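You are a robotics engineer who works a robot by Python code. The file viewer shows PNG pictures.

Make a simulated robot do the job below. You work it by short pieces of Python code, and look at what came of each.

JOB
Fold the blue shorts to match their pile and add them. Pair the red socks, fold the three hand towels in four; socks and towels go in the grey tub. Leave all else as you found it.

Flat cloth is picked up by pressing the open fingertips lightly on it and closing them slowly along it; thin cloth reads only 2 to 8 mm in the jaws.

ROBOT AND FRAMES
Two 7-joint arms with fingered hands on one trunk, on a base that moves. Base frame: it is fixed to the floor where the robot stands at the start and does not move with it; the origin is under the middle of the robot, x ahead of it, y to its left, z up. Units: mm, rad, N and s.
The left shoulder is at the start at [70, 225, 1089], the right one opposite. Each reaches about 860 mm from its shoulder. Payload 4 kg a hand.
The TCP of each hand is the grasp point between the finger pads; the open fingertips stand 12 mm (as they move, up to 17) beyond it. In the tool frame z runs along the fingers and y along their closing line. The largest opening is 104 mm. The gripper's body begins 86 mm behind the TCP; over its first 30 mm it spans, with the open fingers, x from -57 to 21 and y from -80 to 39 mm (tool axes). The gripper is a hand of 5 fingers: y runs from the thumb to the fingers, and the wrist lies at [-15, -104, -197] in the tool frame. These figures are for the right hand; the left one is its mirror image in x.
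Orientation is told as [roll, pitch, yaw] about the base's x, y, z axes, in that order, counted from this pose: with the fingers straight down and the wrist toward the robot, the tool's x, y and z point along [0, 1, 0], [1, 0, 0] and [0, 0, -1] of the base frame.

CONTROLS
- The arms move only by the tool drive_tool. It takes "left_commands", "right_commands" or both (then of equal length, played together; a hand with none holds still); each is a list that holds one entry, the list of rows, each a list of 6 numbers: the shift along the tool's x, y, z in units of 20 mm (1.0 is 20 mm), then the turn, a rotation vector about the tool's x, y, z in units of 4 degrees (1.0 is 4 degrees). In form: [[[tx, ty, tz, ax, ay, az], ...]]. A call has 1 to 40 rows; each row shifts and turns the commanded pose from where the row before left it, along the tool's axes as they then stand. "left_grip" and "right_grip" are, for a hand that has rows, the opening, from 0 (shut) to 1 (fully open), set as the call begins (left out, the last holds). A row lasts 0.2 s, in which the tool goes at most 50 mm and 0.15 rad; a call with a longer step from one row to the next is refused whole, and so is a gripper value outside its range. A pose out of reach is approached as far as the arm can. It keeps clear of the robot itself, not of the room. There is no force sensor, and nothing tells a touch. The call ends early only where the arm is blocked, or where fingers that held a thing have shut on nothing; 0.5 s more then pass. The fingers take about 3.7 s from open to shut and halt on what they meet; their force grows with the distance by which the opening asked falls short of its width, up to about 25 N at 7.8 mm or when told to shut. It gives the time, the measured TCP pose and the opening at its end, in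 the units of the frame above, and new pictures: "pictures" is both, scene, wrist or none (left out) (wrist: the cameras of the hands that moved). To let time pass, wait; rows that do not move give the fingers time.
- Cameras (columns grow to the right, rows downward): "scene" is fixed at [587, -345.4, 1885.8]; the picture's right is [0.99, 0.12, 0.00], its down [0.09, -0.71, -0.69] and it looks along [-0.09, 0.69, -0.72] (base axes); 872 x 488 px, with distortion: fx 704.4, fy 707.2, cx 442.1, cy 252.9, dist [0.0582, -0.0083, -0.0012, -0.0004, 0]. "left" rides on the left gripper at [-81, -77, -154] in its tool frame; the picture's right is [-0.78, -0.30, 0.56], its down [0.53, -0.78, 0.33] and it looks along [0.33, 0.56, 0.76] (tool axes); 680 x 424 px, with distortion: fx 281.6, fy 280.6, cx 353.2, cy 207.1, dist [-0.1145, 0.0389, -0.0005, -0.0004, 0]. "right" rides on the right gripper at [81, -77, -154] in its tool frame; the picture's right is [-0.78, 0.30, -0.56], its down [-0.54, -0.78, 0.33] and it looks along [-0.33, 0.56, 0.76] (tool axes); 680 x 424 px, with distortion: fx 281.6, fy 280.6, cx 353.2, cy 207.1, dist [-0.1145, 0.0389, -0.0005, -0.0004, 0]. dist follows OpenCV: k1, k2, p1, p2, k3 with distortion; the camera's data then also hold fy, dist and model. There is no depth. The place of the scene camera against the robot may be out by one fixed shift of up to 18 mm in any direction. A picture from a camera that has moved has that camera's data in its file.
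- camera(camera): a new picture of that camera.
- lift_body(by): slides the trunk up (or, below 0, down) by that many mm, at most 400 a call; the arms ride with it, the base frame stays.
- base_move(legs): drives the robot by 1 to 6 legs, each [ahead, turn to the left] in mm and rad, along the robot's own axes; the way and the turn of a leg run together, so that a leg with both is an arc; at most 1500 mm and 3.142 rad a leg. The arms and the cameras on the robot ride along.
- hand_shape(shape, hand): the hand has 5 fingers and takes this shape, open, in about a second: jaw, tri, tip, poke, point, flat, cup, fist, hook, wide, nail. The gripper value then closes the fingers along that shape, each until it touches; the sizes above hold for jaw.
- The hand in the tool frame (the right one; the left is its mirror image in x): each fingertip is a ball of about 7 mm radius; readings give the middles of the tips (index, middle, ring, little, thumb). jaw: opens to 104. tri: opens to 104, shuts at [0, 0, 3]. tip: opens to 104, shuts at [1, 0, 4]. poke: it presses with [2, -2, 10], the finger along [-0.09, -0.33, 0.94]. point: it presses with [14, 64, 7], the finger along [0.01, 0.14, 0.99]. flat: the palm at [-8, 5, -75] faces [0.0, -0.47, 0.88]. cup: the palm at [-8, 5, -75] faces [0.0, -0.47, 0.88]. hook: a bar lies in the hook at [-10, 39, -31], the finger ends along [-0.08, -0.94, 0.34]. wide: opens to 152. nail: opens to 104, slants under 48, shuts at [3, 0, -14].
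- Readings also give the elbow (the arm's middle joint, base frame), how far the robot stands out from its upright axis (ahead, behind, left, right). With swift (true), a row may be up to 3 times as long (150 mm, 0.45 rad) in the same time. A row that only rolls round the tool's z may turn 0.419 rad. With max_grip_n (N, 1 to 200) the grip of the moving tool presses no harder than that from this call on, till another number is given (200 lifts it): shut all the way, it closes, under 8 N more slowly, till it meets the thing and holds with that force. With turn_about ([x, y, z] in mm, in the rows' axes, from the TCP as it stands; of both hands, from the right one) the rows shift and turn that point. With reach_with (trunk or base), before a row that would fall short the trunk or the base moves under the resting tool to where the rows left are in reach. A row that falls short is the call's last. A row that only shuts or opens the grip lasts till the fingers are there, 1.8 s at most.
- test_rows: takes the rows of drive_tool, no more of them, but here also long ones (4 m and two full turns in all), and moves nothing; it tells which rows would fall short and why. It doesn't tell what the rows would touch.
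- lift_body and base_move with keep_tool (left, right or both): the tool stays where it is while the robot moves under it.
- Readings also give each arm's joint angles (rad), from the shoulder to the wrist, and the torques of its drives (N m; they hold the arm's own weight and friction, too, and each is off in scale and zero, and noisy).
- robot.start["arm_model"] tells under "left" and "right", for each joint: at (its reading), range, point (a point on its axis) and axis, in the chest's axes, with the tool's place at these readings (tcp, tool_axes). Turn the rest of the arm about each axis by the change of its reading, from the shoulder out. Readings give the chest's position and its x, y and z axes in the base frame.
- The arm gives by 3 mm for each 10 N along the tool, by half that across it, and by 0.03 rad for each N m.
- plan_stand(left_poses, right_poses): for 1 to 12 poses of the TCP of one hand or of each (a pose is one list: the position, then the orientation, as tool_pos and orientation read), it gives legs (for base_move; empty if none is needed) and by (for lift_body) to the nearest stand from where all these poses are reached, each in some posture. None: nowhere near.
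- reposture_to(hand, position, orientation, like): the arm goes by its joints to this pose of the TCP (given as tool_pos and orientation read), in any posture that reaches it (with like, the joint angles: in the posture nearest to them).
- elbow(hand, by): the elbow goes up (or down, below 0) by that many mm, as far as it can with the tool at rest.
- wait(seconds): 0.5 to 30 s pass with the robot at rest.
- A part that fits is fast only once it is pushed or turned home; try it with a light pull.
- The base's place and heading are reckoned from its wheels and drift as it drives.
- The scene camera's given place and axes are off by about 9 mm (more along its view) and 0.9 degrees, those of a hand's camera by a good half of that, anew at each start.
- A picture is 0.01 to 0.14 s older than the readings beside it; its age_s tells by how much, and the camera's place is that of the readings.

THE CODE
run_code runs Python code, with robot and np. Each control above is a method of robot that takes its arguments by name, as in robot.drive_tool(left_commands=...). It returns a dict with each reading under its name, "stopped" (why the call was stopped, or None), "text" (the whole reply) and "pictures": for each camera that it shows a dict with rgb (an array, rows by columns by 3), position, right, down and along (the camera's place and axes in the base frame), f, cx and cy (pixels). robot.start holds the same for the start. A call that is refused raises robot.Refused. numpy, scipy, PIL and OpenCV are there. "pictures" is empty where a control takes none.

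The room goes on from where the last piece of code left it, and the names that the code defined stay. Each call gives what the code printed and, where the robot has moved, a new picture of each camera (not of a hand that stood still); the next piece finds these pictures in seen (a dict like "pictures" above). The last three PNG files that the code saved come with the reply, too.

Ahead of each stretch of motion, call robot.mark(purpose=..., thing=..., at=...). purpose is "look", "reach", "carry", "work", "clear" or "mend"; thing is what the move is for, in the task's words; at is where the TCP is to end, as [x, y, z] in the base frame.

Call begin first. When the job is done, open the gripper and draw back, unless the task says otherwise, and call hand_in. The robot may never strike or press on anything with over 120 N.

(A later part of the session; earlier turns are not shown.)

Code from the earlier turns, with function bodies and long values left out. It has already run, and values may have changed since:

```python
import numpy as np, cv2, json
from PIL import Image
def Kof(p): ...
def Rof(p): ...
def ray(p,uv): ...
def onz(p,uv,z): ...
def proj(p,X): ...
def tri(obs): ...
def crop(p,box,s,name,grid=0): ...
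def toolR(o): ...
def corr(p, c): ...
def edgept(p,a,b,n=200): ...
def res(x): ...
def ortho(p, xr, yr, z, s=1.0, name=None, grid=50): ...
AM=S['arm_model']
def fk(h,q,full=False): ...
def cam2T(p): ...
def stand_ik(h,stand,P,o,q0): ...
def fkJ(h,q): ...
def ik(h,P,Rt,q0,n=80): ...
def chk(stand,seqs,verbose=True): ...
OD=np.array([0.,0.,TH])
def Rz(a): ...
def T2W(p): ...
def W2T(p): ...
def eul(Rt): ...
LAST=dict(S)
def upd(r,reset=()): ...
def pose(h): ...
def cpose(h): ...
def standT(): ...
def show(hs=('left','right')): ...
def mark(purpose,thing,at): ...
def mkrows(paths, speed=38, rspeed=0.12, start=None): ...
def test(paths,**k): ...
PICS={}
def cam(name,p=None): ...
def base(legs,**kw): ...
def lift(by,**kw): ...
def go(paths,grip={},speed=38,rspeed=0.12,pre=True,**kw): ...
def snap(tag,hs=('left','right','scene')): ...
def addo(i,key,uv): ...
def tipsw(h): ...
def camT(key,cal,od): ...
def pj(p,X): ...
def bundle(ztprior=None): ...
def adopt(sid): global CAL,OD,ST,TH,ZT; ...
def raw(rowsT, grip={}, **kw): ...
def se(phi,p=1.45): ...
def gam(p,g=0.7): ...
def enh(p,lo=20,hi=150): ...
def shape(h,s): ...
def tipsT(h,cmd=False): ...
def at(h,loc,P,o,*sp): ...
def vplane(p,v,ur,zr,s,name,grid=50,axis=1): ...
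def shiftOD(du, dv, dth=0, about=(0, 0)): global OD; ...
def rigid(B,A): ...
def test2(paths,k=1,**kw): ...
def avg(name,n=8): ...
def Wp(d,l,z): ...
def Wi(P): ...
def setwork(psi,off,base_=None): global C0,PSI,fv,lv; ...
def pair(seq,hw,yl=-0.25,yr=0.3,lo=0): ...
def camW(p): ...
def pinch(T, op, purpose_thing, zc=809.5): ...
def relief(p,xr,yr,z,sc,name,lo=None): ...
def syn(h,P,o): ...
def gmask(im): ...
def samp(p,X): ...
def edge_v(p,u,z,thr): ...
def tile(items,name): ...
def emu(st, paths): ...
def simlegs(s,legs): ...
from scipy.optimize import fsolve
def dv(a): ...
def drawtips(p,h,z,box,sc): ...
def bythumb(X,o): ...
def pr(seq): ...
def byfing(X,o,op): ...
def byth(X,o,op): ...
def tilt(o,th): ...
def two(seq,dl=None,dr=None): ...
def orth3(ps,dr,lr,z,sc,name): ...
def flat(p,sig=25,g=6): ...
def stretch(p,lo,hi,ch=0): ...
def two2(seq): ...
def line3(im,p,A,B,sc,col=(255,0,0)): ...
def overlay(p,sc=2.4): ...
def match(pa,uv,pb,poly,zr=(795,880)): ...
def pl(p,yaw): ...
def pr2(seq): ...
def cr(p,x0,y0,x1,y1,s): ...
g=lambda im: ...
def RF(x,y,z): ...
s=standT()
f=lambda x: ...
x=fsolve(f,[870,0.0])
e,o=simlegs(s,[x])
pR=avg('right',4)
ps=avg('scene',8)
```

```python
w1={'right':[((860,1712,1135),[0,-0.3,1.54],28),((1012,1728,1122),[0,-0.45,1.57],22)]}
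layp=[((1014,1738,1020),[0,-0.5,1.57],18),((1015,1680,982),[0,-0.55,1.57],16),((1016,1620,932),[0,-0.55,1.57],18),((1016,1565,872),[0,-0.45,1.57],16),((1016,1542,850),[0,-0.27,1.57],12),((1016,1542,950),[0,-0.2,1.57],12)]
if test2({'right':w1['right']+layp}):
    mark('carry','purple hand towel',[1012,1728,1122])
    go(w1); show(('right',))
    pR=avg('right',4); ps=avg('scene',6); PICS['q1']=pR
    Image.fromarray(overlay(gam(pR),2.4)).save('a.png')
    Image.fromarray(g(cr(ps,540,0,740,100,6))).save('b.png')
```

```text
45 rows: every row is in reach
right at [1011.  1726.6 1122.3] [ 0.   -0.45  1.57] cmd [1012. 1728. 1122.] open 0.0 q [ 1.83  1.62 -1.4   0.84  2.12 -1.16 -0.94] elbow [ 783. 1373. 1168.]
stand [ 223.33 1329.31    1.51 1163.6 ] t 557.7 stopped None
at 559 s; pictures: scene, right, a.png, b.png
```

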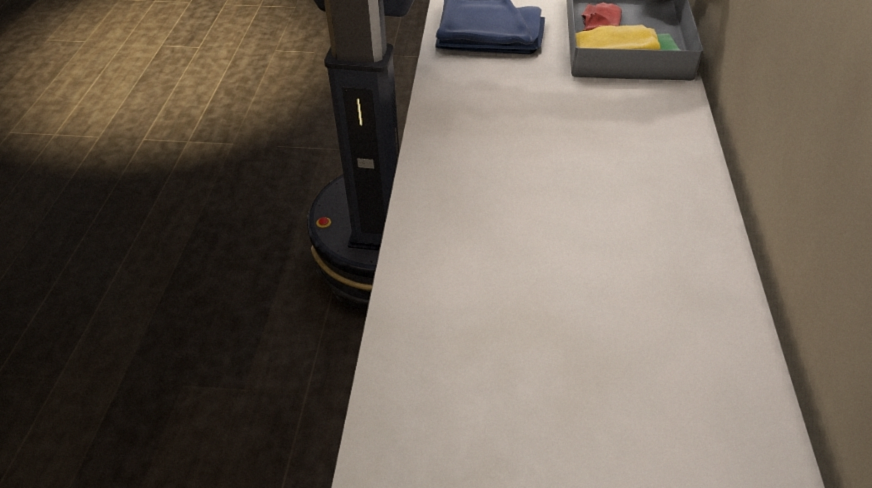

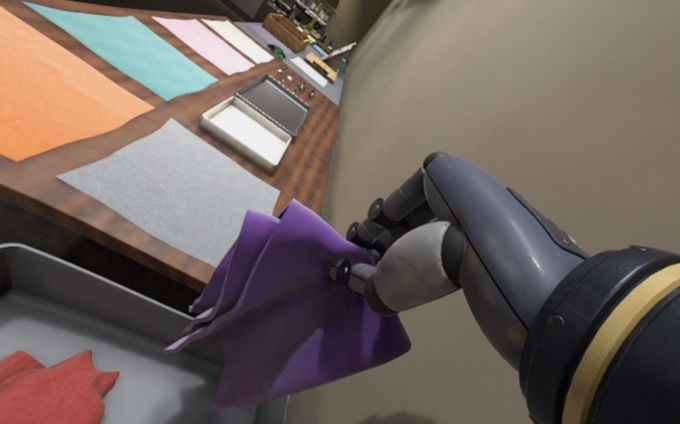

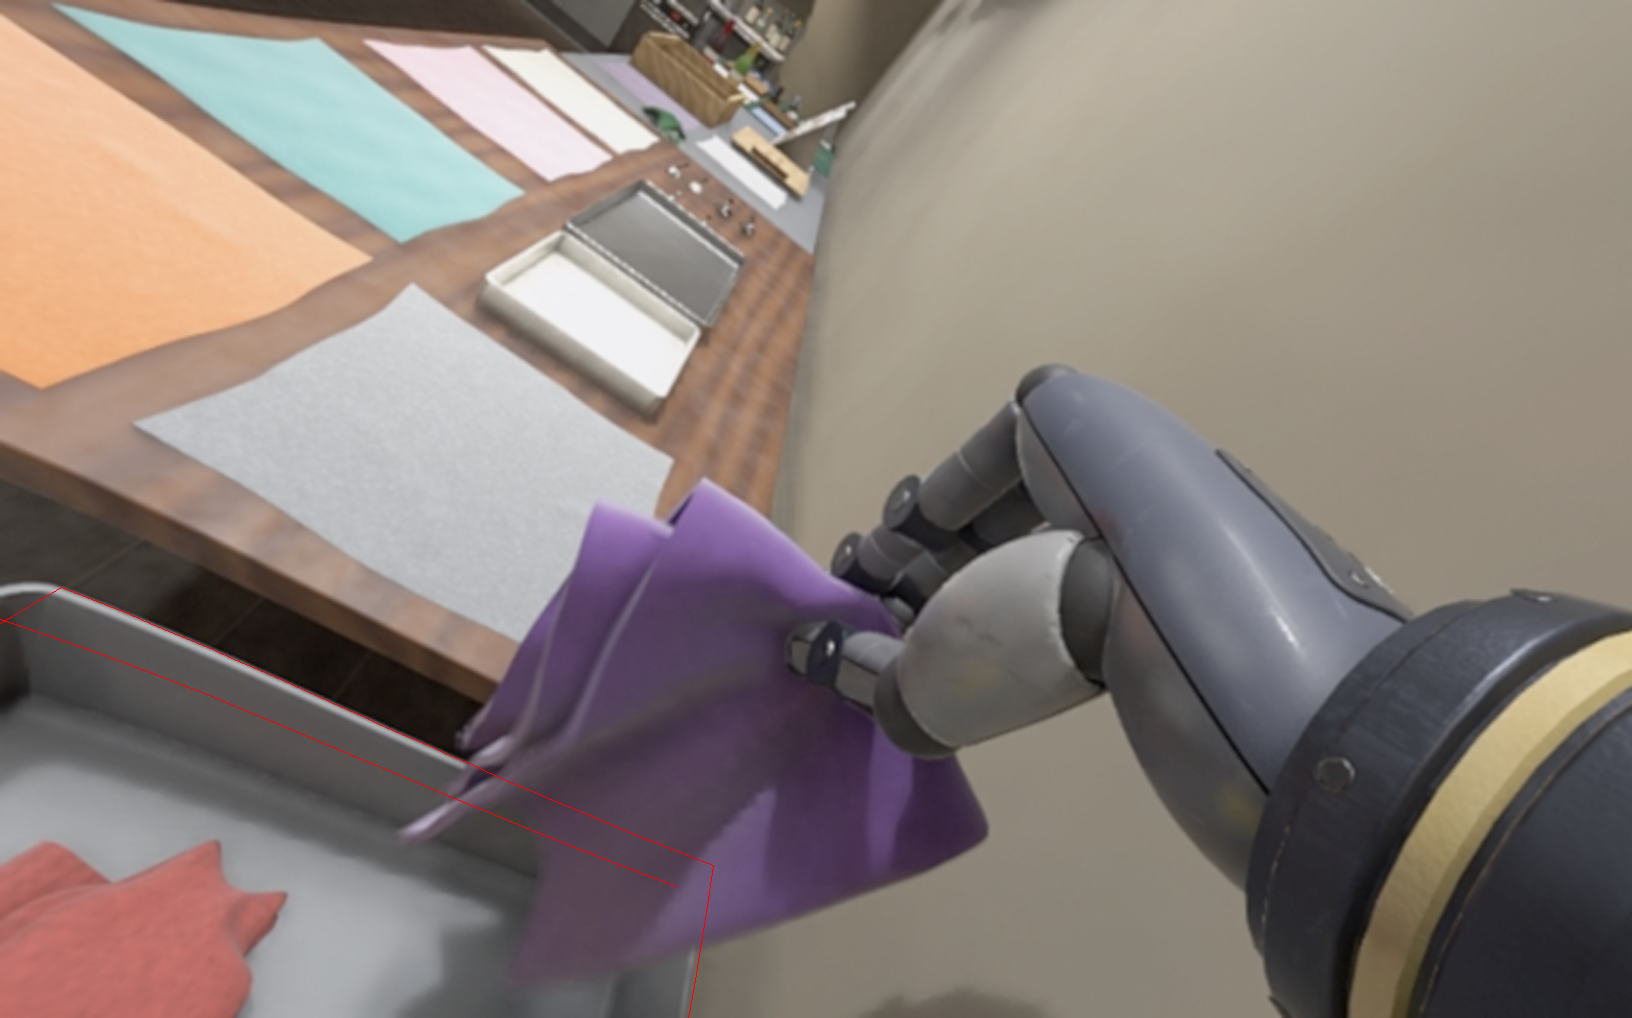

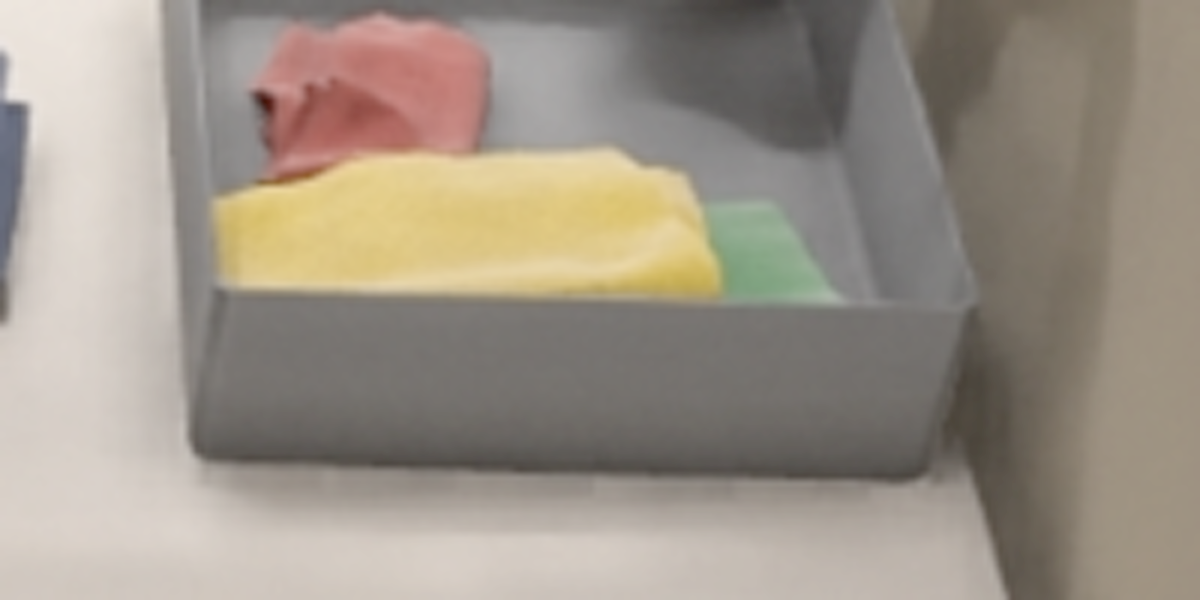

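```python
for nm,uv in [('thumb free',(400,835)),('finger free',(458,745)),('finger free2',(470,765)),('thumb loop',(510,975))]:
    print(nm,[onz(pR,(uv[0]/2.4-.5,uv[1]/2.4-.5),z).round().tolist() for z in (905,920,935)])
for nm,uv in [('top loop',(987,830)),('top free outer',(700,480)),('top free inner',(598,503))]:
    print(nm,[onz(pR,(uv[0]/2.4-.5,uv[1]/2.4-.5),z).round().tolist() for z in (1090,1105,1120,1135)])
for uv in [(690,1000),(697,950)]: print('rim',onz(pR,(uv[0]/2.4-.5,uv[1]/2.4-.5),886).round())
```

```text
thumb free [[948.0, 1721.0, 905.0], [947.0, 1715.0, 920.0], [946.0, 1708.0, 935.0]]
finger free [[952.0, 1768.0, 905.0], [950.0, 1759.0, 920.0], [949.0, 1750.0, 935.0]]
finger free2 [[961.0, 1761.0, 905.0], [959.0, 1753.0, 920.0], [958.0, 1744.0, 935.0]]
thumb loop [[1012.0, 1685.0, 905.0], [1008.0, 1681.0, 920.0], [1004.0, 1676.0, 935.0]]
top loop [[1099.0, 1704.0, 1090.0], [1080.0, 1690.0, 1105.0], [1062.0, 1677.0, 1120.0], [1043.0, 1664.0, 1135.0]]
top free outer [[966.0, 1792.0, 1090.0], [962.0, 1769.0, 1105.0], [958.0, 1746.0, 1120.0], [953.0, 1723.0, 1135.0]]
top free inner [[939.0, 1750.0, 1090.0], [937.0, 1732.0, 1105.0], [936.0, 1713.0, 1120.0], [934.0, 1695.0, 1135.0]]
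rim [1106. 1703.  886.]
rim [1105. 1726.  886.]
at 559 s; pictures: none, as the robot has not moved
```

```python
p0=PICS['q0']
pts=[(475,712),(520,713),(560,725),(578,750),(581,800),(568,845),(540,893)]
for z in (905,920,935):
    P=np.array([onz(p0,(u/2.4-.5,v/2.4-.5),z) for u,v in pts]); print(z,(P[:,:2]-[698.2,1700.3]).round().tolist(),'len',np.linalg.norm(np.diff(P,axis=0),axis=1).sum().round())
pR=avg('right',10)
im=pR['rgb'][190:424,140:430].astype(float); im=np.clip((im-20)*2.0,0,255).astype(np.uint8)
Image.fromarray(cv2.resize(im,None,fx=4.5,fy=4.5,interpolation=cv2.INTER_CUBIC)).save('a.png')
ims=[]
for k in ['y11','y12','y13','y14']:
    v=PICS[k]; 
    if isinstance(v,dict) and 'right' in v and isinstance(v['right'],dict): ims.append(v['right']['rgb'])
    elif isinstance(v,dict) and 'rgb' in v: ims.append(v['rgb'])
print(len(ims),[i.shape for i in ims])
ims=[cv2.resize(i,(680,424)) for i in ims]
while len(ims)<4: ims.append(ims[-1]*0)
Image.fromarray(np.vstack([np.hstack(ims[:2]),np.hstack(ims[2:4])])).save('b.png')
```

```text
905 [[-60.0, 5.0], [-40.0, 13.0], [-19.0, 15.0], [-5.0, 7.0], [6.0, -16.0], [8.0, -38.0], [3.0, -62.0]] len 131.0
920 [[-61.0, 0.0], [-42.0, 8.0], [-22.0, 10.0], [-8.0, 2.0], [2.0, -20.0], [3.0, -41.0], [-1.0, -64.0]] len 125.0
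935 [[-63.0, -4.0], [-44.0, 3.0], [-25.0, 5.0], [-12.0, -3.0], [-2.0, -24.0], [-1.0, -44.0], [-5.0, -66.0]] len 120.0
4 [(424, 680, 3), (424, 680, 3), (424, 680, 3), (424, 680, 3)]
at 562 s; pictures: a.png, b.png
```

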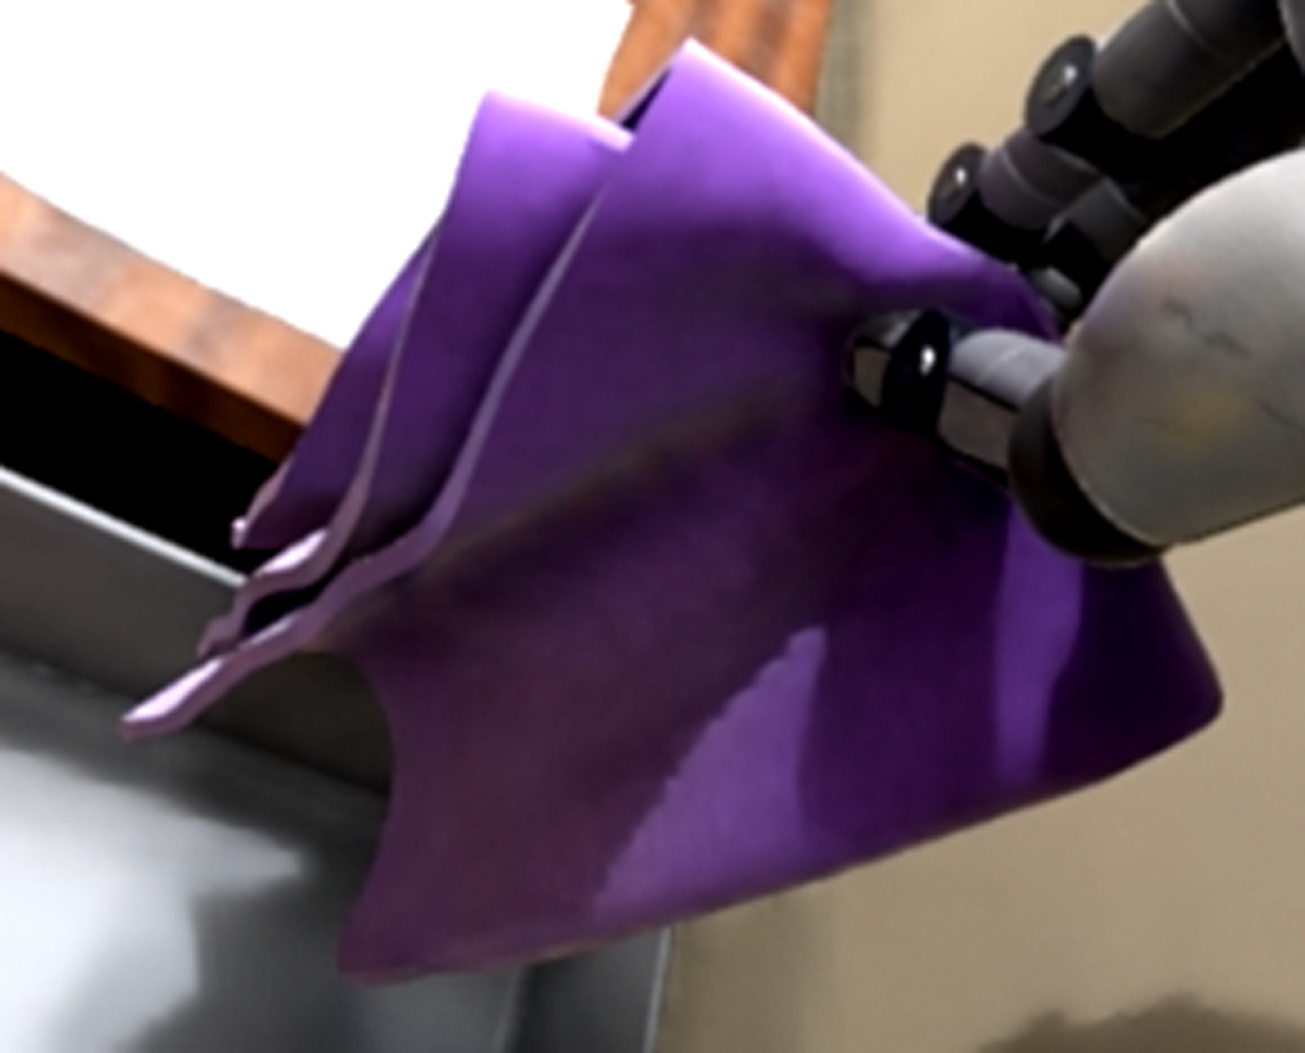

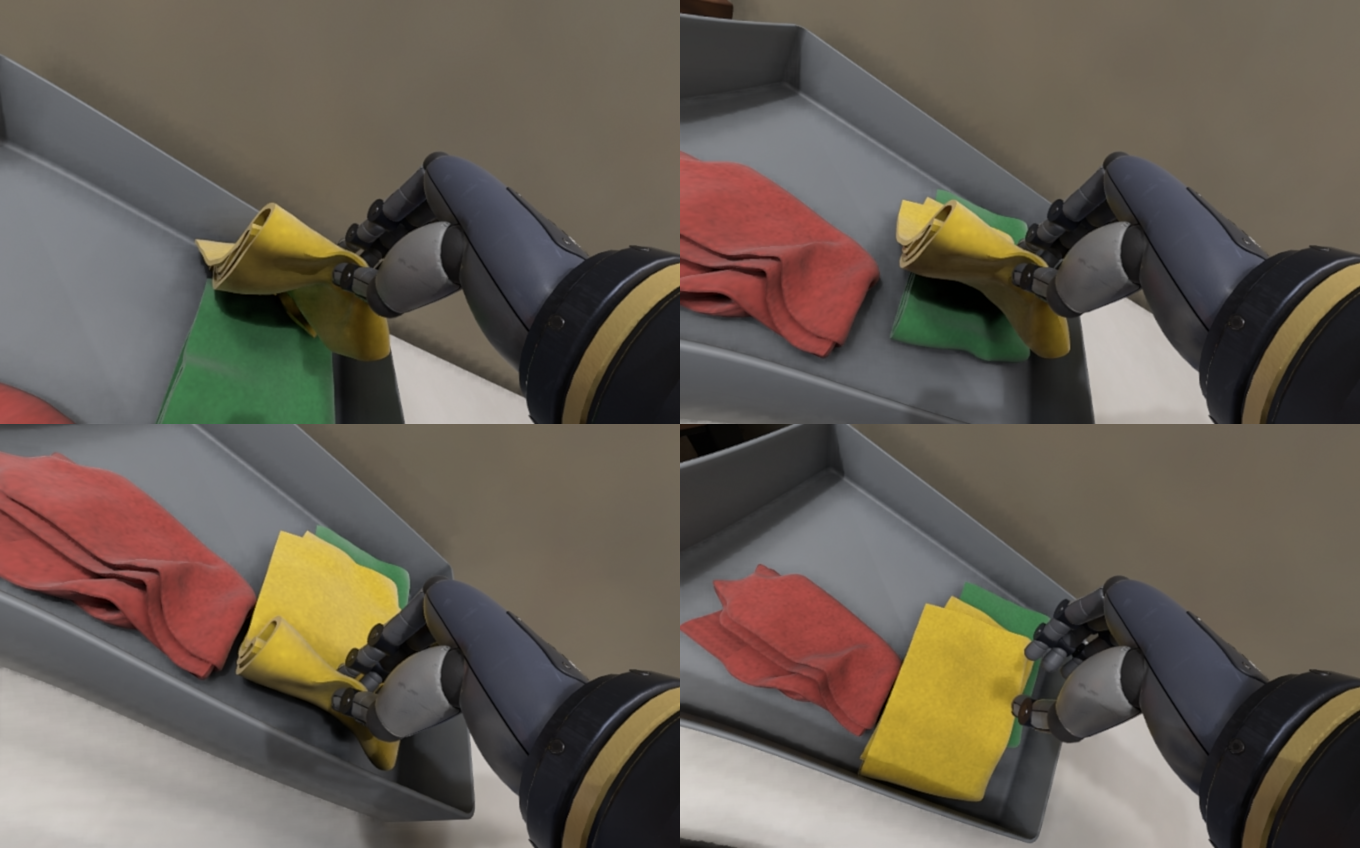

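```python
for nm,uv in [('grey cloth corner',(135,425)),('grey cloth edge',(510,635)),('table edge',(0,440)),('table edge2',(490,680))]:
    print(nm,[onz(PICS['q1'],(uv[0]/2.4-.5,uv[1]/2.4-.5),z).round().tolist() for z in (760,800,840)])
print('grey corner tri',tri([(PICS['q1'],(413/2.4-.5,284/2.4-.5)),(PICS['q0'],(757/2.4-.5,343/2.4-.5))]))
print('orange corner tri',tri([(PICS['q1'],(372/2.4-.5,259/2.4-.5)),(PICS['q0'],(727/2.4-.5,324/2.4-.5))]))
w2=[((1009,1790,1135),[0,-0.4,1.75],22),((1008,1835,1115),[0,-0.35,1.87],16),((1008,1835,1040),[0,-0.35,1.87],16),((1009,1770,1022),[0,-0.38,1.87],15),((1011,1700,995),[0,-0.45,1.8],15)]
w3=[((1014,1640,948),[0,-0.5,1.72],16),((1016,1590,898),[0,-0.48,1.66],16),((1016,1558,868),[0,-0.4,1.62],13),((1016,1540,854),[0,-0.3,1.6],10)]
test2({'right':w2+w3})
st=standT(); q=np.array(LAST['right_joint angles'])
for P,o,_ in w2+w3:
    R_=toolR(o); print(P,'wrist',(np.array(P)+R_@[-15,-104,-197]).round(),'cam',(np.array(P)+R_@[81,-77,-154]).round())
```

```text
grey cloth corner [[667.0, 1964.0, 760.0], [689.0, 1931.0, 800.0], [711.0, 1899.0, 840.0]]
grey cloth edge [[958.0, 1954.0, 760.0], [955.0, 1922.0, 800.0], [952.0, 1890.0, 840.0]]
table edge [[642.0, 1912.0, 760.0], [667.0, 1884.0, 800.0], [691.0, 1855.0, 840.0]]
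table edge2 [[961.0, 1908.0, 760.0], [958.0, 1881.0, 800.0], [955.0, 1853.0, 840.0]]
grey corner tri (array([ 720.54, 2167.54,  850.81]), [0.9633799149398306, 0.9633799149393669])
orange corner tri (array([ 683.67, 2162.46,  852.56]), [0.8340300590966125, 0.8340300590964822])
36 rows: right hand would fall short: row 3, 4, 5, 6 (row 3: the arm is stretched; short by 8.0 mm and 0.017 rad; another posture of the arm reaches the last pose; with reach_with the robot looks for a place from which the rows are in reach)
(1009, 1790, 1135) wrist [1055. 1623. 1276.] cam [ 953. 1647. 1247.]
(1008, 1835, 1115) wrist [1071. 1682. 1264.] cam [ 967. 1692. 1233.]
(1008, 1835, 1040) wrist [1071. 1682. 1189.] cam [ 967. 1692. 1158.]
(1009, 1770, 1022) wrist [1073. 1612. 1166.] cam [ 970. 1623. 1136.]
(1011, 1700, 995) wrist [1066. 1529. 1127.] cam [ 963. 1549. 1100.]
(1014, 1640, 948) wrist [1056. 1459. 1071.] cam [ 955. 1488. 1046.]
(1016, 1590, 898) wrist [1047. 1409. 1025.] cam [ 948. 1444.  999.]
(1016, 1558, 868) wrist [1039. 1386. 1009.] cam [ 942. 1423.  980.]
(1016, 1540, 854) wrist [1036. 1383. 1011.] cam [ 939. 1419.  978.]
at 562 s; pictures: scene
```

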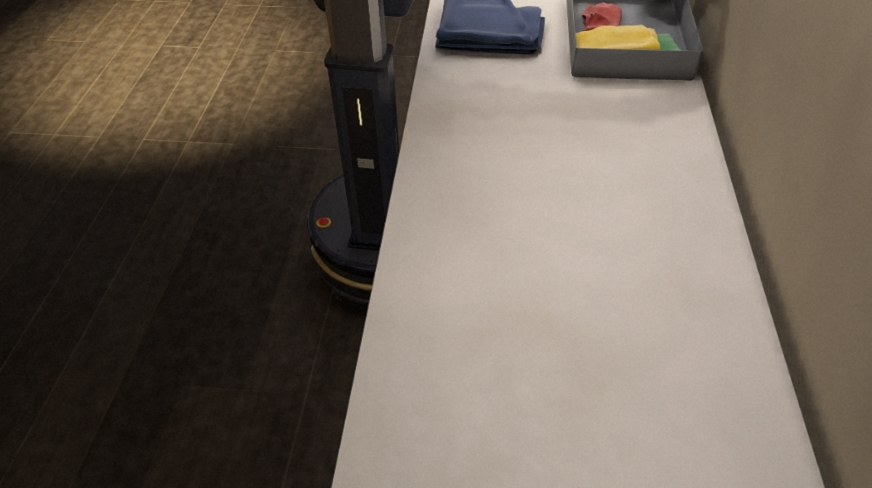

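```python
wA=[((1040,1716,1095),[0,-0.45,1.57],14),((1055,1720,1065),[0,-0.45,1.57],14),((1058,1740,1024),[0,-0.45,1.57],12)]
wB=[((1016,1735,1014),[0,-0.45,1.62],10)]
if test2({'right':wA+wB}):
    mark('carry','purple hand towel',[1058,1740,1024])
    go({'right':wA}); show(('right',))
    robot.wait(seconds=0.5)
    pR=avg('right',6); ps=avg('scene',6); PICS['q2']=pR
    def bright(im,k=2.0): return np.clip((im.astype(float)-15)*k,0,255).astype(np.uint8)
    Image.fromarray(cv2.resize(bright(pR['rgb'][170:424,100:440],1.7),None,fx=4,fy=4,interpolation=cv2.INTER_CUBIC)).save('a.png')
    Image.fromarray(g(cr(ps,540,0,740,100,6))).save('b.png')
```

```text
15 rows: every row is in reach
right at [1055.7 1738.8 1024.4] [-0.   -0.45  1.57] cmd [1058. 1740. 1024.] open 0.0 q [ 1.48  1.36 -1.43  0.25  2.58 -1.21 -1.39] elbow [ 776. 1457. 1160.]
stand [ 223.33 1329.31    1.51 1165.  ] t 564.2 stopped None
at 565 s; pictures: scene, right, a.png, b.png
```

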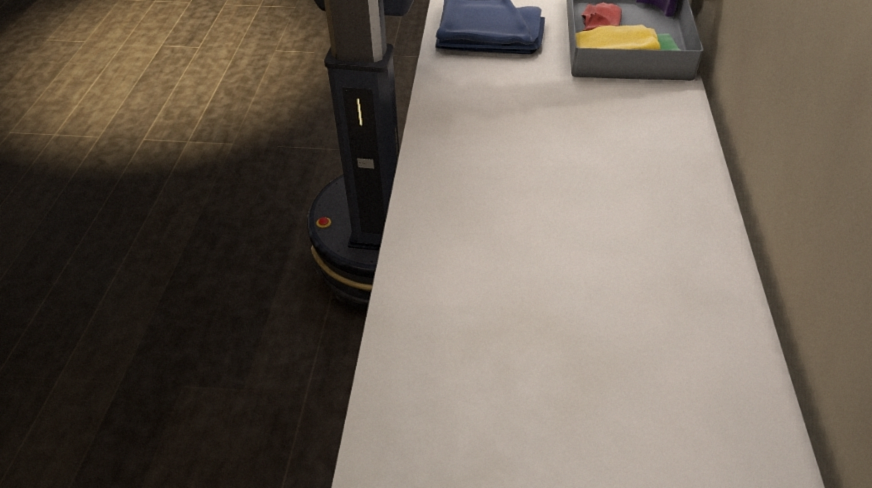

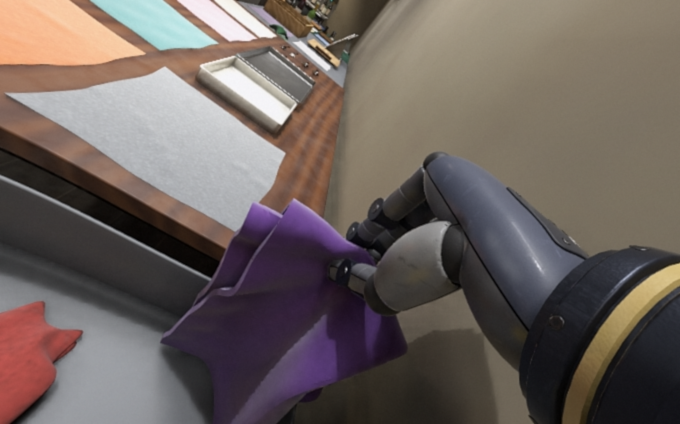

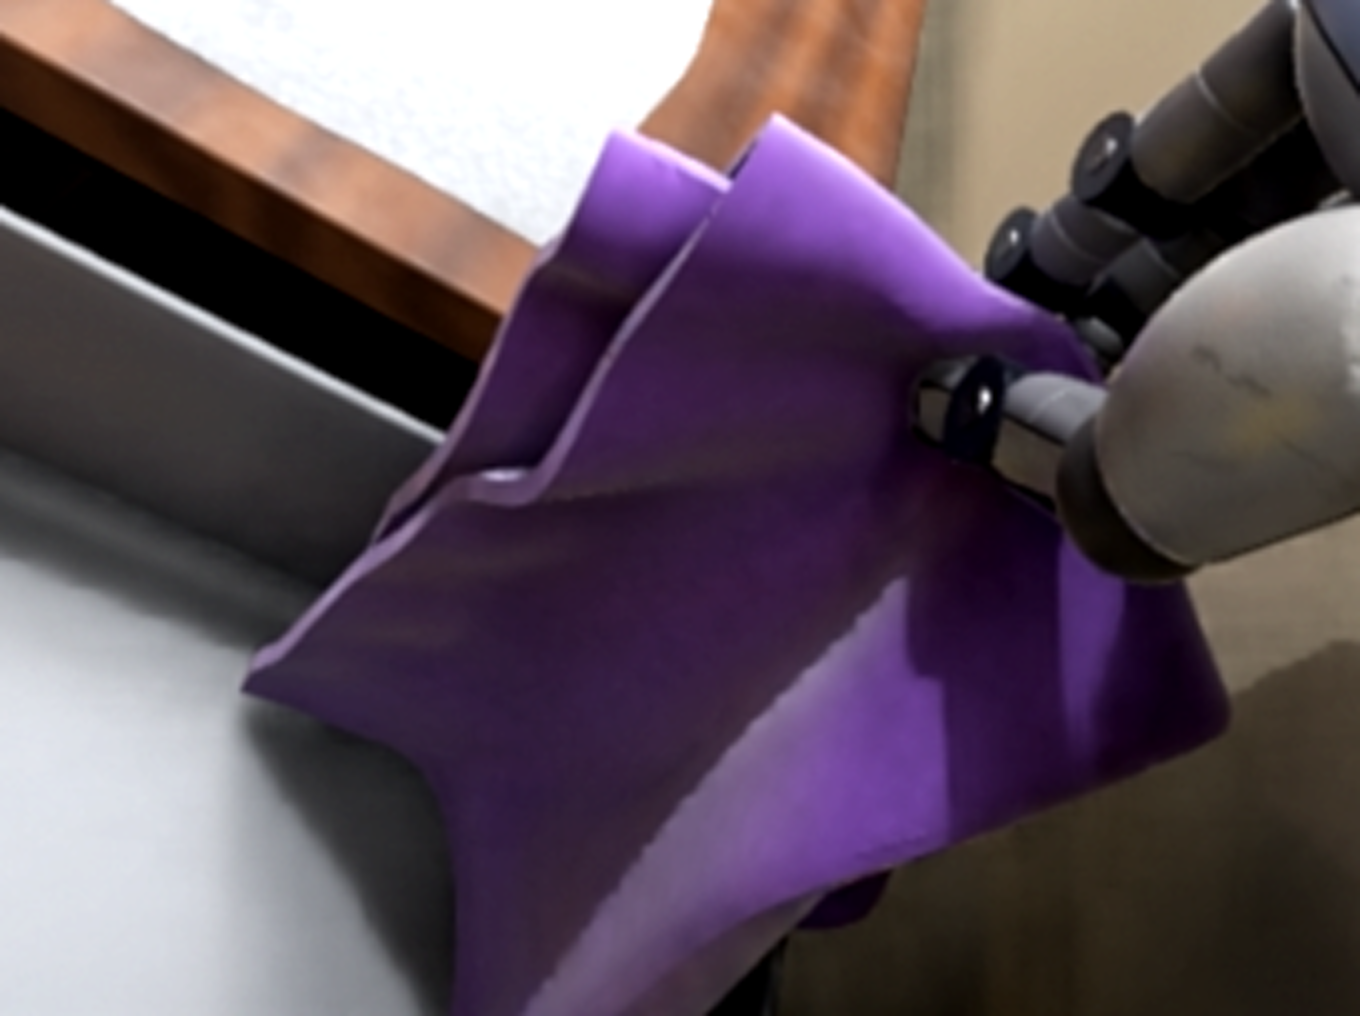

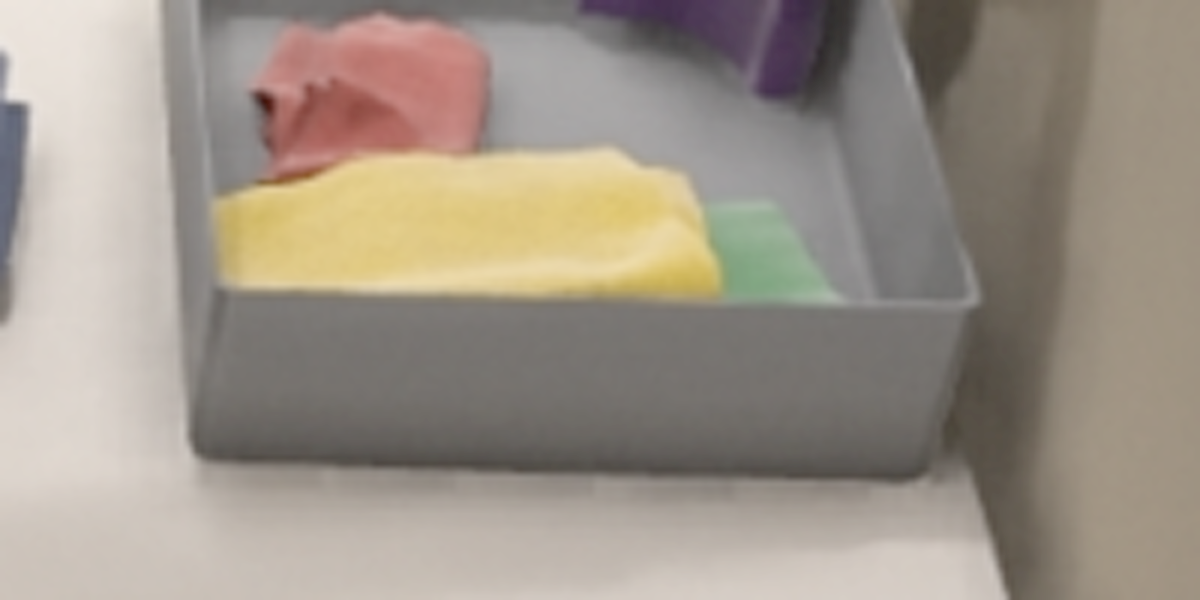

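```python
print('free corner',tri([(ps,(636.5,1.5)),(pR,(100+243/4-.5,170+688/4-.5))]))
for z in (803,815,830,845): print(z,'loop corner',onz(ps,(669,15.5),z).round(),'free',onz(ps,(636.5,1.5),z).round(),'mid',onz(ps,(654,4),z).round())
for z in (860,886,910,940): print(z,'finger loop',onz(pR,(100+850/4,170+920/4),z).round())
```

```text
free corner (array([ 987.21, 1731.03,  817.28]), [3.0070783502644076, 3.007078350264412])
803 loop corner [1084. 1675.  803.] free [ 996. 1758.  803.] mid [1047. 1745.  803.]
815 loop corner [1078. 1652.  815.] free [ 991. 1735.  815.] mid [1042. 1721.  815.]
830 loop corner [1071. 1624.  830.] free [ 985. 1705.  830.] mid [1036. 1691.  830.]
845 loop corner [1064. 1595.  845.] free [ 979. 1675.  845.] mid [1029. 1662.  845.]
860 finger loop [1138. 1710.  860.]
886 finger loop [1122. 1699.  886.]
910 finger loop [1107. 1689.  910.]
940 finger loop [1088. 1676.  940.]
at 565 s; pictures: none, as the robot has not moved
```

```python
for z in (803,815,827,840):
    P=onz(ps,(669,15.5),z); P2=onz(ps,(665.5,15),z); print(z,P.round(),pj(pR,P).round(),pj(pR,P2).round())
P=onz(ps,(654,4),815)
for z in (810,820,830,840):
    print(z,[pj(pR,onz(ps,uv,z)).round().tolist() for uv in [(645,2),(652,3.5),(658,6.5),(663,11)]])
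ps=avg('scene',16)
Image.fromarray(cv2.resize(bright(ps['rgb'][0:45,610:710],1.9),None,fx=12,fy=12,interpolation=cv2.INTER_CUBIC)).save('b.png')
```

```text
803 [1084. 1675.  803.] [228. 441.] [219. 435.]
815 [1078. 1652.  815.] [218. 469.] [208. 462.]
827 [1073. 1629.  827.] [204. 506.] [193. 499.]
840 [1067. 1605.  840.] [179. 570.] [166. 562.]
810 [[196.0, 347.0], [210.0, 362.0], [218.0, 385.0], [219.0, 418.0]]
820 [[186.0, 361.0], [202.0, 377.0], [210.0, 401.0], [210.0, 439.0]]
830 [[175.0, 377.0], [192.0, 394.0], [201.0, 421.0], [199.0, 464.0]]
840 [[162.0, 396.0], [181.0, 415.0], [189.0, 446.0], [185.0, 498.0]]
at 565 s; pictures: b.png
```

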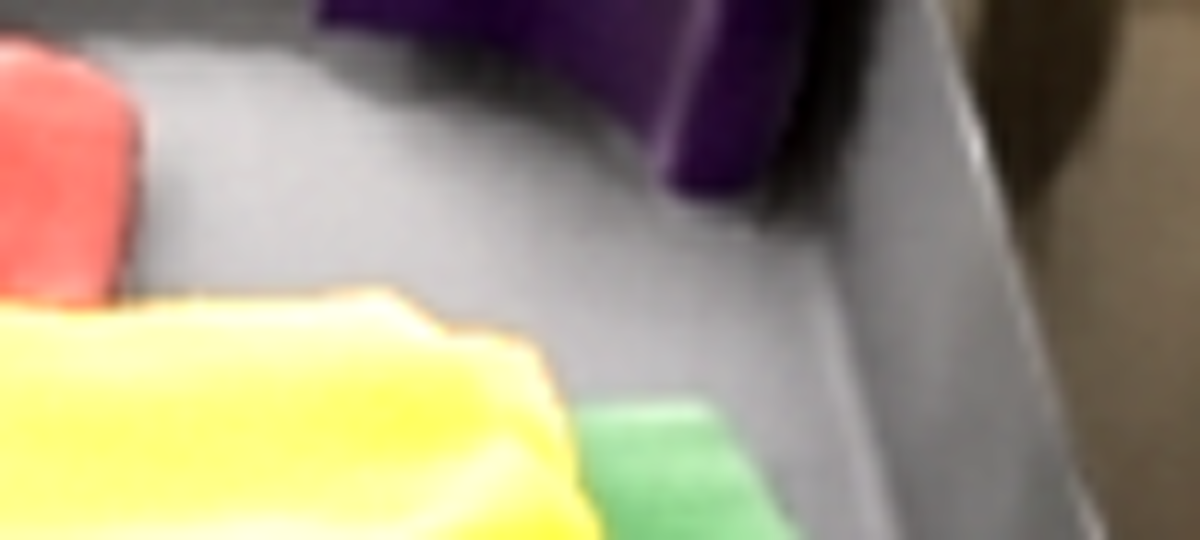

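```python
wC=[((1025,1730,1105),[0,-0.45,1.62],16),((1010,1765,1128),[0,-0.45,1.7],16),((1003,1826,1115),[0,-0.45,1.77],14),((1003,1828,1076),[0,-0.45,1.77],10)]
wD=[((1001,1803,1062),[0,-0.45,1.77],10),((1001,1786,1030),[0,-0.45,1.77],12),((1005,1748,1010),[0,-0.45,1.75],14),((1010,1700,988),[0,-0.48,1.7],15)]
w3=[((1014,1640,948),[0,-0.5,1.66],16),((1016,1590,898),[0,-0.48,1.62],16),((1016,1558,868),[0,-0.4,1.6],13),((1016,1540,854),[0,-0.3,1.58],10)]
if test2({'right':wC+wD+w3}):
    mark('mend','purple hand towel',[1003,1828,1076])
    go({'right':wC}); show(('right',))
    pR=avg('right',6); PICS['q3']=pR
    Image.fromarray(cv2.resize(bright(pR['rgb'][150:424,60:440],1.7),None,fx=3.6,fy=3.6,interpolation=cv2.INTER_CUBIC)).save('a.png')
```

```text
45 rows: right hand would fall short: row 10, 11, 12 (row 10: the arm is stretched; short by 15.0 mm and 0.017 rad; another posture of the arm reaches the last pose; with reach_with the robot looks for a place from which the rows are in reach)
at 565 s; pictures: scene
```

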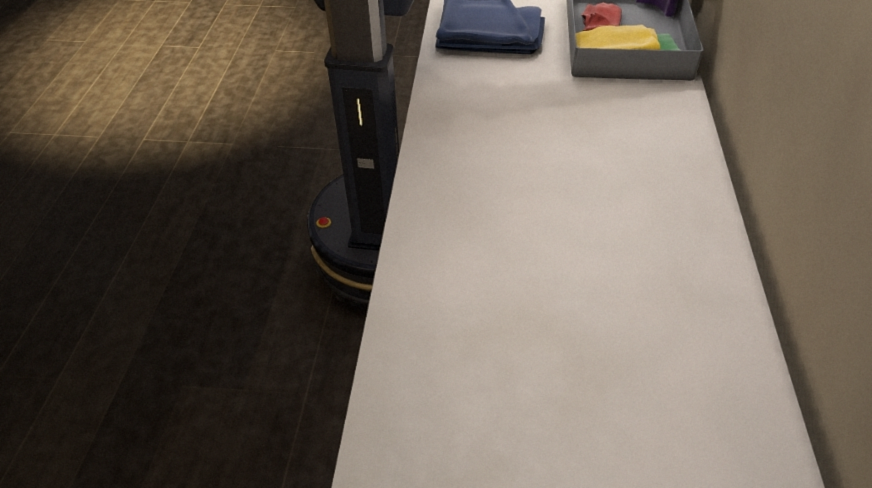

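```python
def plan(u,yaw,p):
    wC=[((1025,1730,1105),[0,-0.47,1.6],16),((u+5,1765,1126),[0,p,yaw-0.03],16),((u,1824,1108),[0,p,yaw],14),((u,1826,1076),[0,p,yaw],10)]
    wD=[((u,1803,1062),[0,p,yaw],10),((u,1786,1030),[0,p,yaw+0.03],12),((u+6,1748,1010),[0,-0.5,1.73],14),((1010,1700,988),[0,-0.5,1.7],15)]
    return wC,wD
for u,yaw,p in [(995,1.72,-0.55),(995,1.68,-0.55),(990,1.75,-0.55),(1000,1.65,-0.55)]:
    wC,wD=plan(u,yaw,p); print(u,yaw,p); test2({'right':wC+wD+w3})
```

```text
995 1.72 -0.55
44 rows: right hand would fall short: row 25 (row 25: joint 5 at its end (1 is at the shoulder); short by 24.0 mm and 0.017 rad; another posture of the arm reaches the last pose; with reach_with the robot looks for a place from which the rows are in reach)
995 1.68 -0.55
44 rows: right hand would fall short: row 25 (row 25: joint 5 at its end (1 is at the shoulder); short by 25.0 mm and 0.017 rad; another posture of the arm reaches the last pose; with reach_with the robot looks for a place from which the rows are in reach)
990 1.75 -0.55
45 rows: every row is in reach
1000 1.65 -0.55
44 rows: right hand would fall short: row 25 (row 25: joint 5 at its end (1 is at the shoulder); short by 19.0 mm and 0.017 rad; another posture of the arm reaches the last pose; with reach_with the robot looks for a place from which the rows are in reach)
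at 565 s; pictures: scene
```

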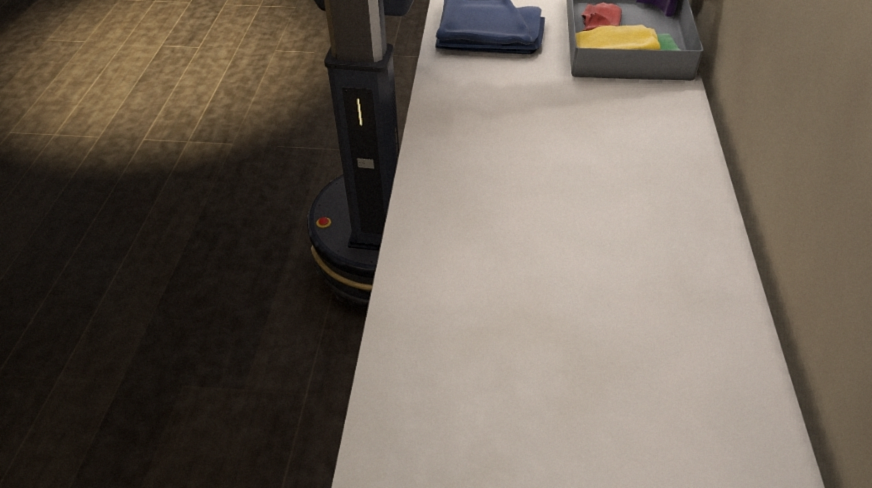

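```python
s=standT(); st=[s[0]+70*np.cos(s[2]),s[1]+70*np.sin(s[2]),s[2],s[3]]
wC1=[((1025,1732,1105),[0,-0.45,1.62],16),((999,1757,1122),[0,-0.45,1.77],14)]
wC2=[((1003,1828,1076),[0,-0.45,1.77],10)]
wD=[((1001,1803,1062),[0,-0.45,1.77],10),((1001,1786,1030),[0,-0.45,1.77],12),((1005,1748,1010),[0,-0.45,1.75],14),((1010,1700,988),[0,-0.48,1.7],15)]
w3=[((1014,1640,948),[0,-0.5,1.66],16),((1016,1590,898),[0,-0.48,1.62],16),((1016,1558,868),[0,-0.4,1.6],13),((1016,1540,854),[0,-0.3,1.58],10)]
w4=[((1014,1538,950),[0,-0.25,1.57],14)]
test2({'right':wC1+emu(st,{'right':wC2+wD+w3+w4})['right']})
chk(st,{'right':[(P,o) for P,o,_ in wC2+wD+w3+w4]}); print(AM['right']['range'])
```

```text
48 rows: every row is in reach
right (1003, 1828, 1076) [0, -0.45, 1.77] [ 1.09  1.28 -0.12  0.49  1.64 -1.47 -1.2 ] 0.0 elbow z 1138
right (1001, 1803, 1062) [0, -0.45, 1.77] [ 0.67  1.32  0.22  0.64  1.71 -1.46 -1.16] 0.0 elbow z 1115
right (1001, 1786, 1030) [0, -0.45, 1.77] [ 0.4   1.27  0.51  0.7   1.69 -1.47 -1.19] 0.0 elbow z 1090
right (1005, 1748, 1010) [0, -0.45, 1.75] [ 0.1   1.22  0.82  0.78  1.68 -1.49 -1.19] 0.0 elbow z 1068
right (1010, 1700, 988) [0, -0.48, 1.7] [-0.16  1.13  1.11  0.87  1.68 -1.5  -1.21] 0.0 elbow z 1041
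right (1014, 1640, 948) [0, -0.5, 1.66] [-0.35  1.03  1.29  0.88  1.72 -1.51 -1.3 ] 0.0 elbow z 1019
right (1016, 1590, 898) [0, -0.48, 1.62] [-0.44  0.95  1.36  0.83  1.72 -1.52 -1.41] 0.0 elbow z 1005
right (1016, 1558, 868) [0, -0.4, 1.6] [-0.49  0.93  1.38  0.81  1.68 -1.52 -1.45] 0.0 elbow z 1002
right (1016, 1540, 854) [0, -0.3, 1.58] [-0.51  0.91  1.39  0.85  1.59 -1.51 -1.42] 0.0 elbow z 1001
right (1014, 1538, 950) [0, -0.25, 1.57] [-0.64  0.98  1.55  1.02  1.57 -1.61 -1.18] 0.0 elbow z 1030
[[-1.15192, 2.96706], [-0.40143, 2.56563], [-2.56563, 2.56563], [0.03491, 2.51327], [-2.86234, 2.86234], [-2.00713, 2.00713], [-3.00197, 3.00197]]
at 565 s; pictures: scene
```

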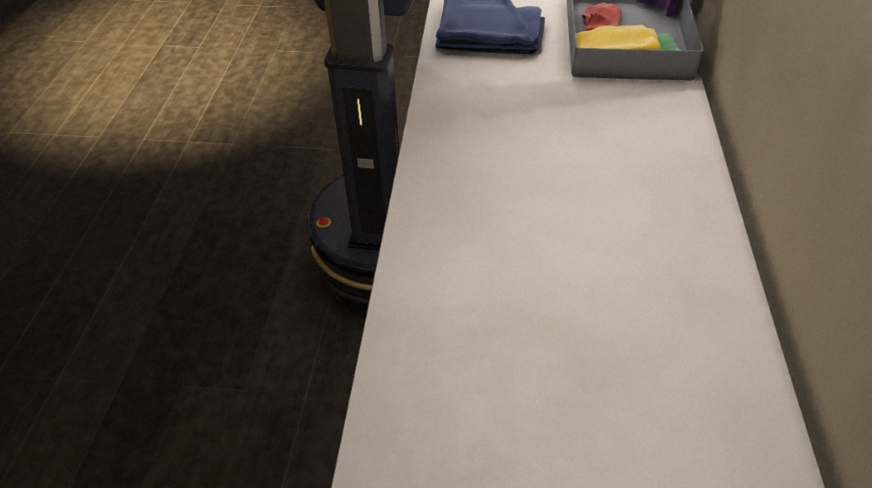

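```python
mark('mend','purple hand towel',[1003,1828,1076])
go({'right':wC1})
base([[70,0]])
show(('right',))
pR=avg('right',4); PICS['q3']=pR
Image.fromarray(overlay(gam(pR),2.4)).save('a.png')
```

```text
right at [1002.7 1825.7 1122.6] [-0.   -0.45  1.77] cmd [1002.7 1825.7 1122.6] open 0.0 q [ 1.82  1.39 -1.34  0.45  2.18 -1.4  -1.2 ] elbow [ 782. 1517. 1189.]
stand [ 224.62 1402.93    1.51 1165.  ] t 569.1 stopped None
at 570 s; pictures: scene, right, left, a.png
```

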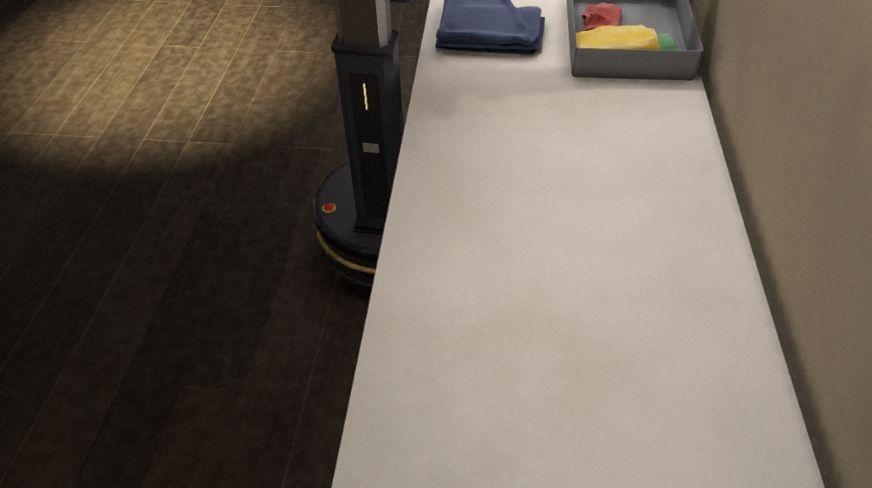

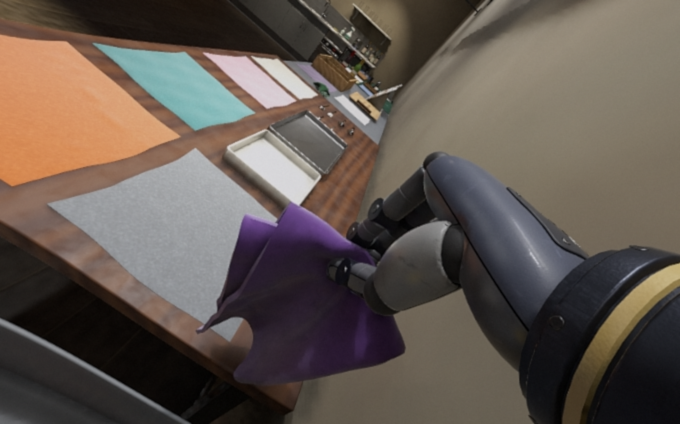

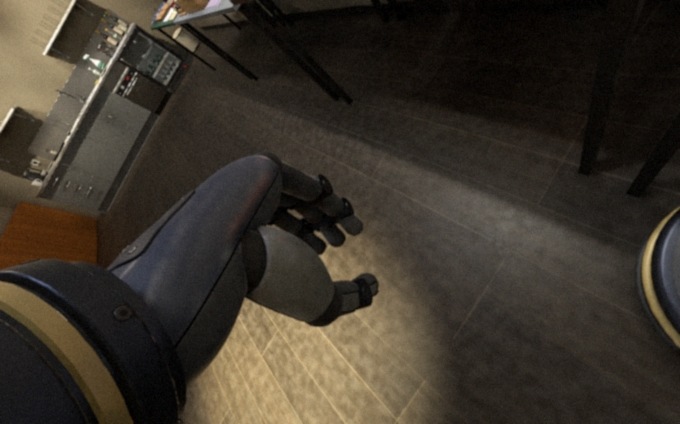

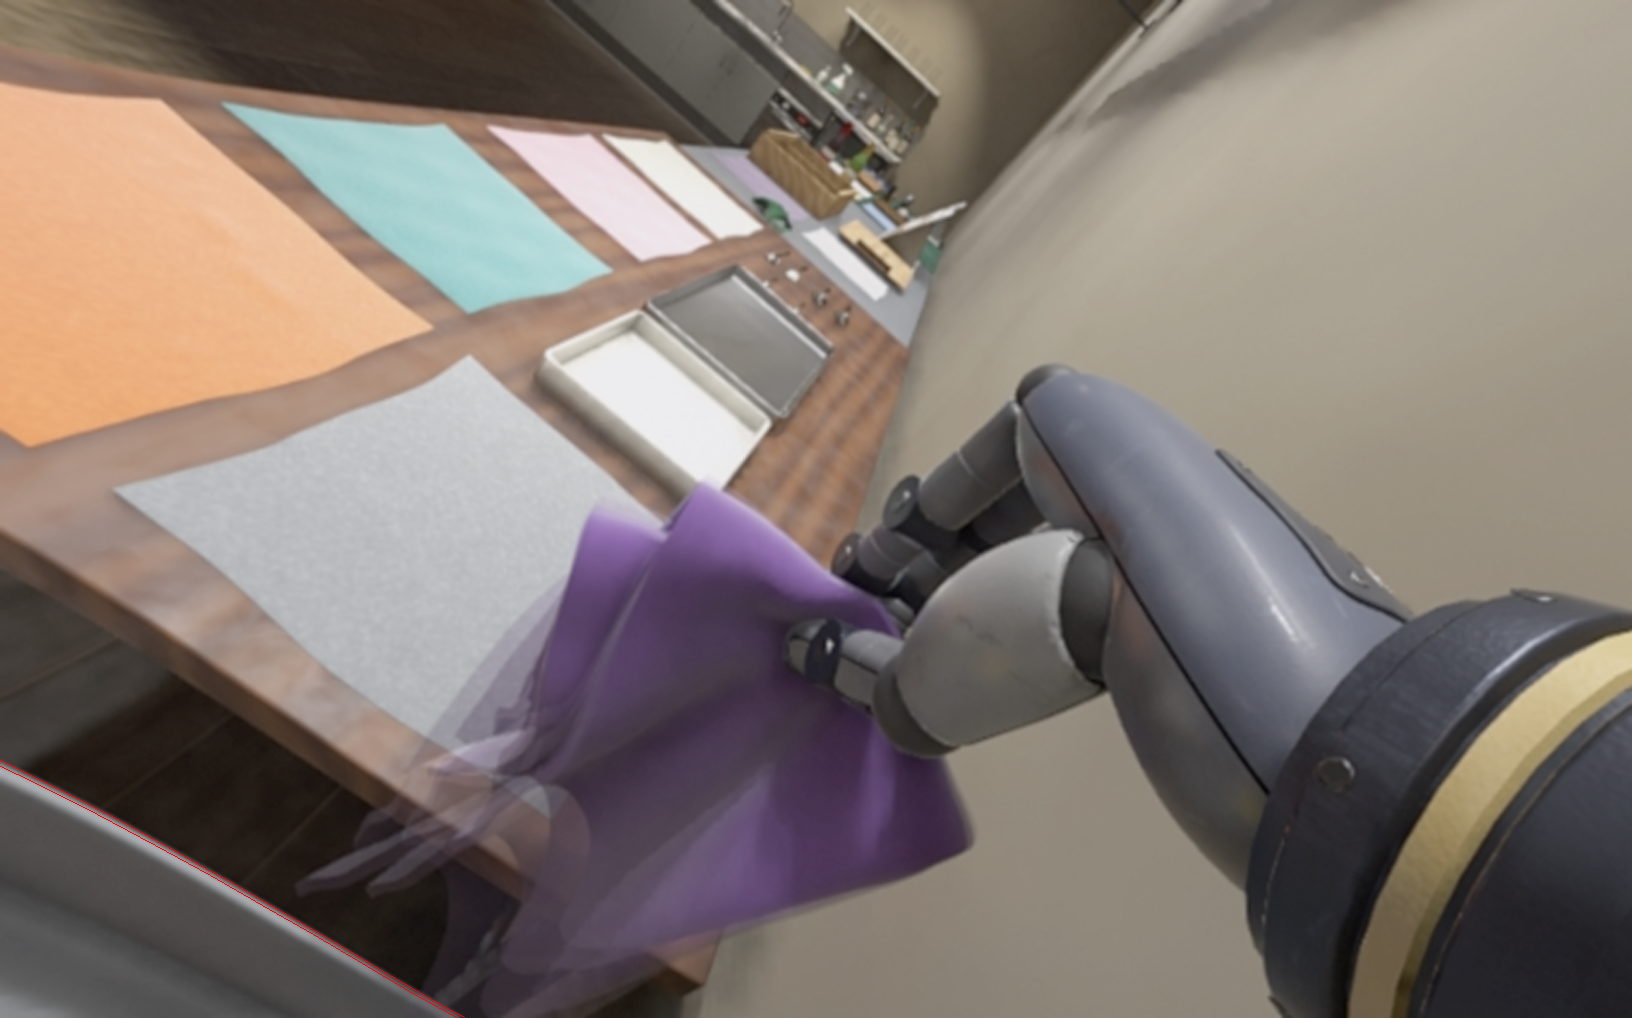

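```python
robot.wait(seconds=1.0)
pR=avg('right',4); PICS['q3']=pR
Image.fromarray(overlay(gam(pR),2.4)).save('a.png')
```

```text
at 575 s; pictures: scene, a.png
```

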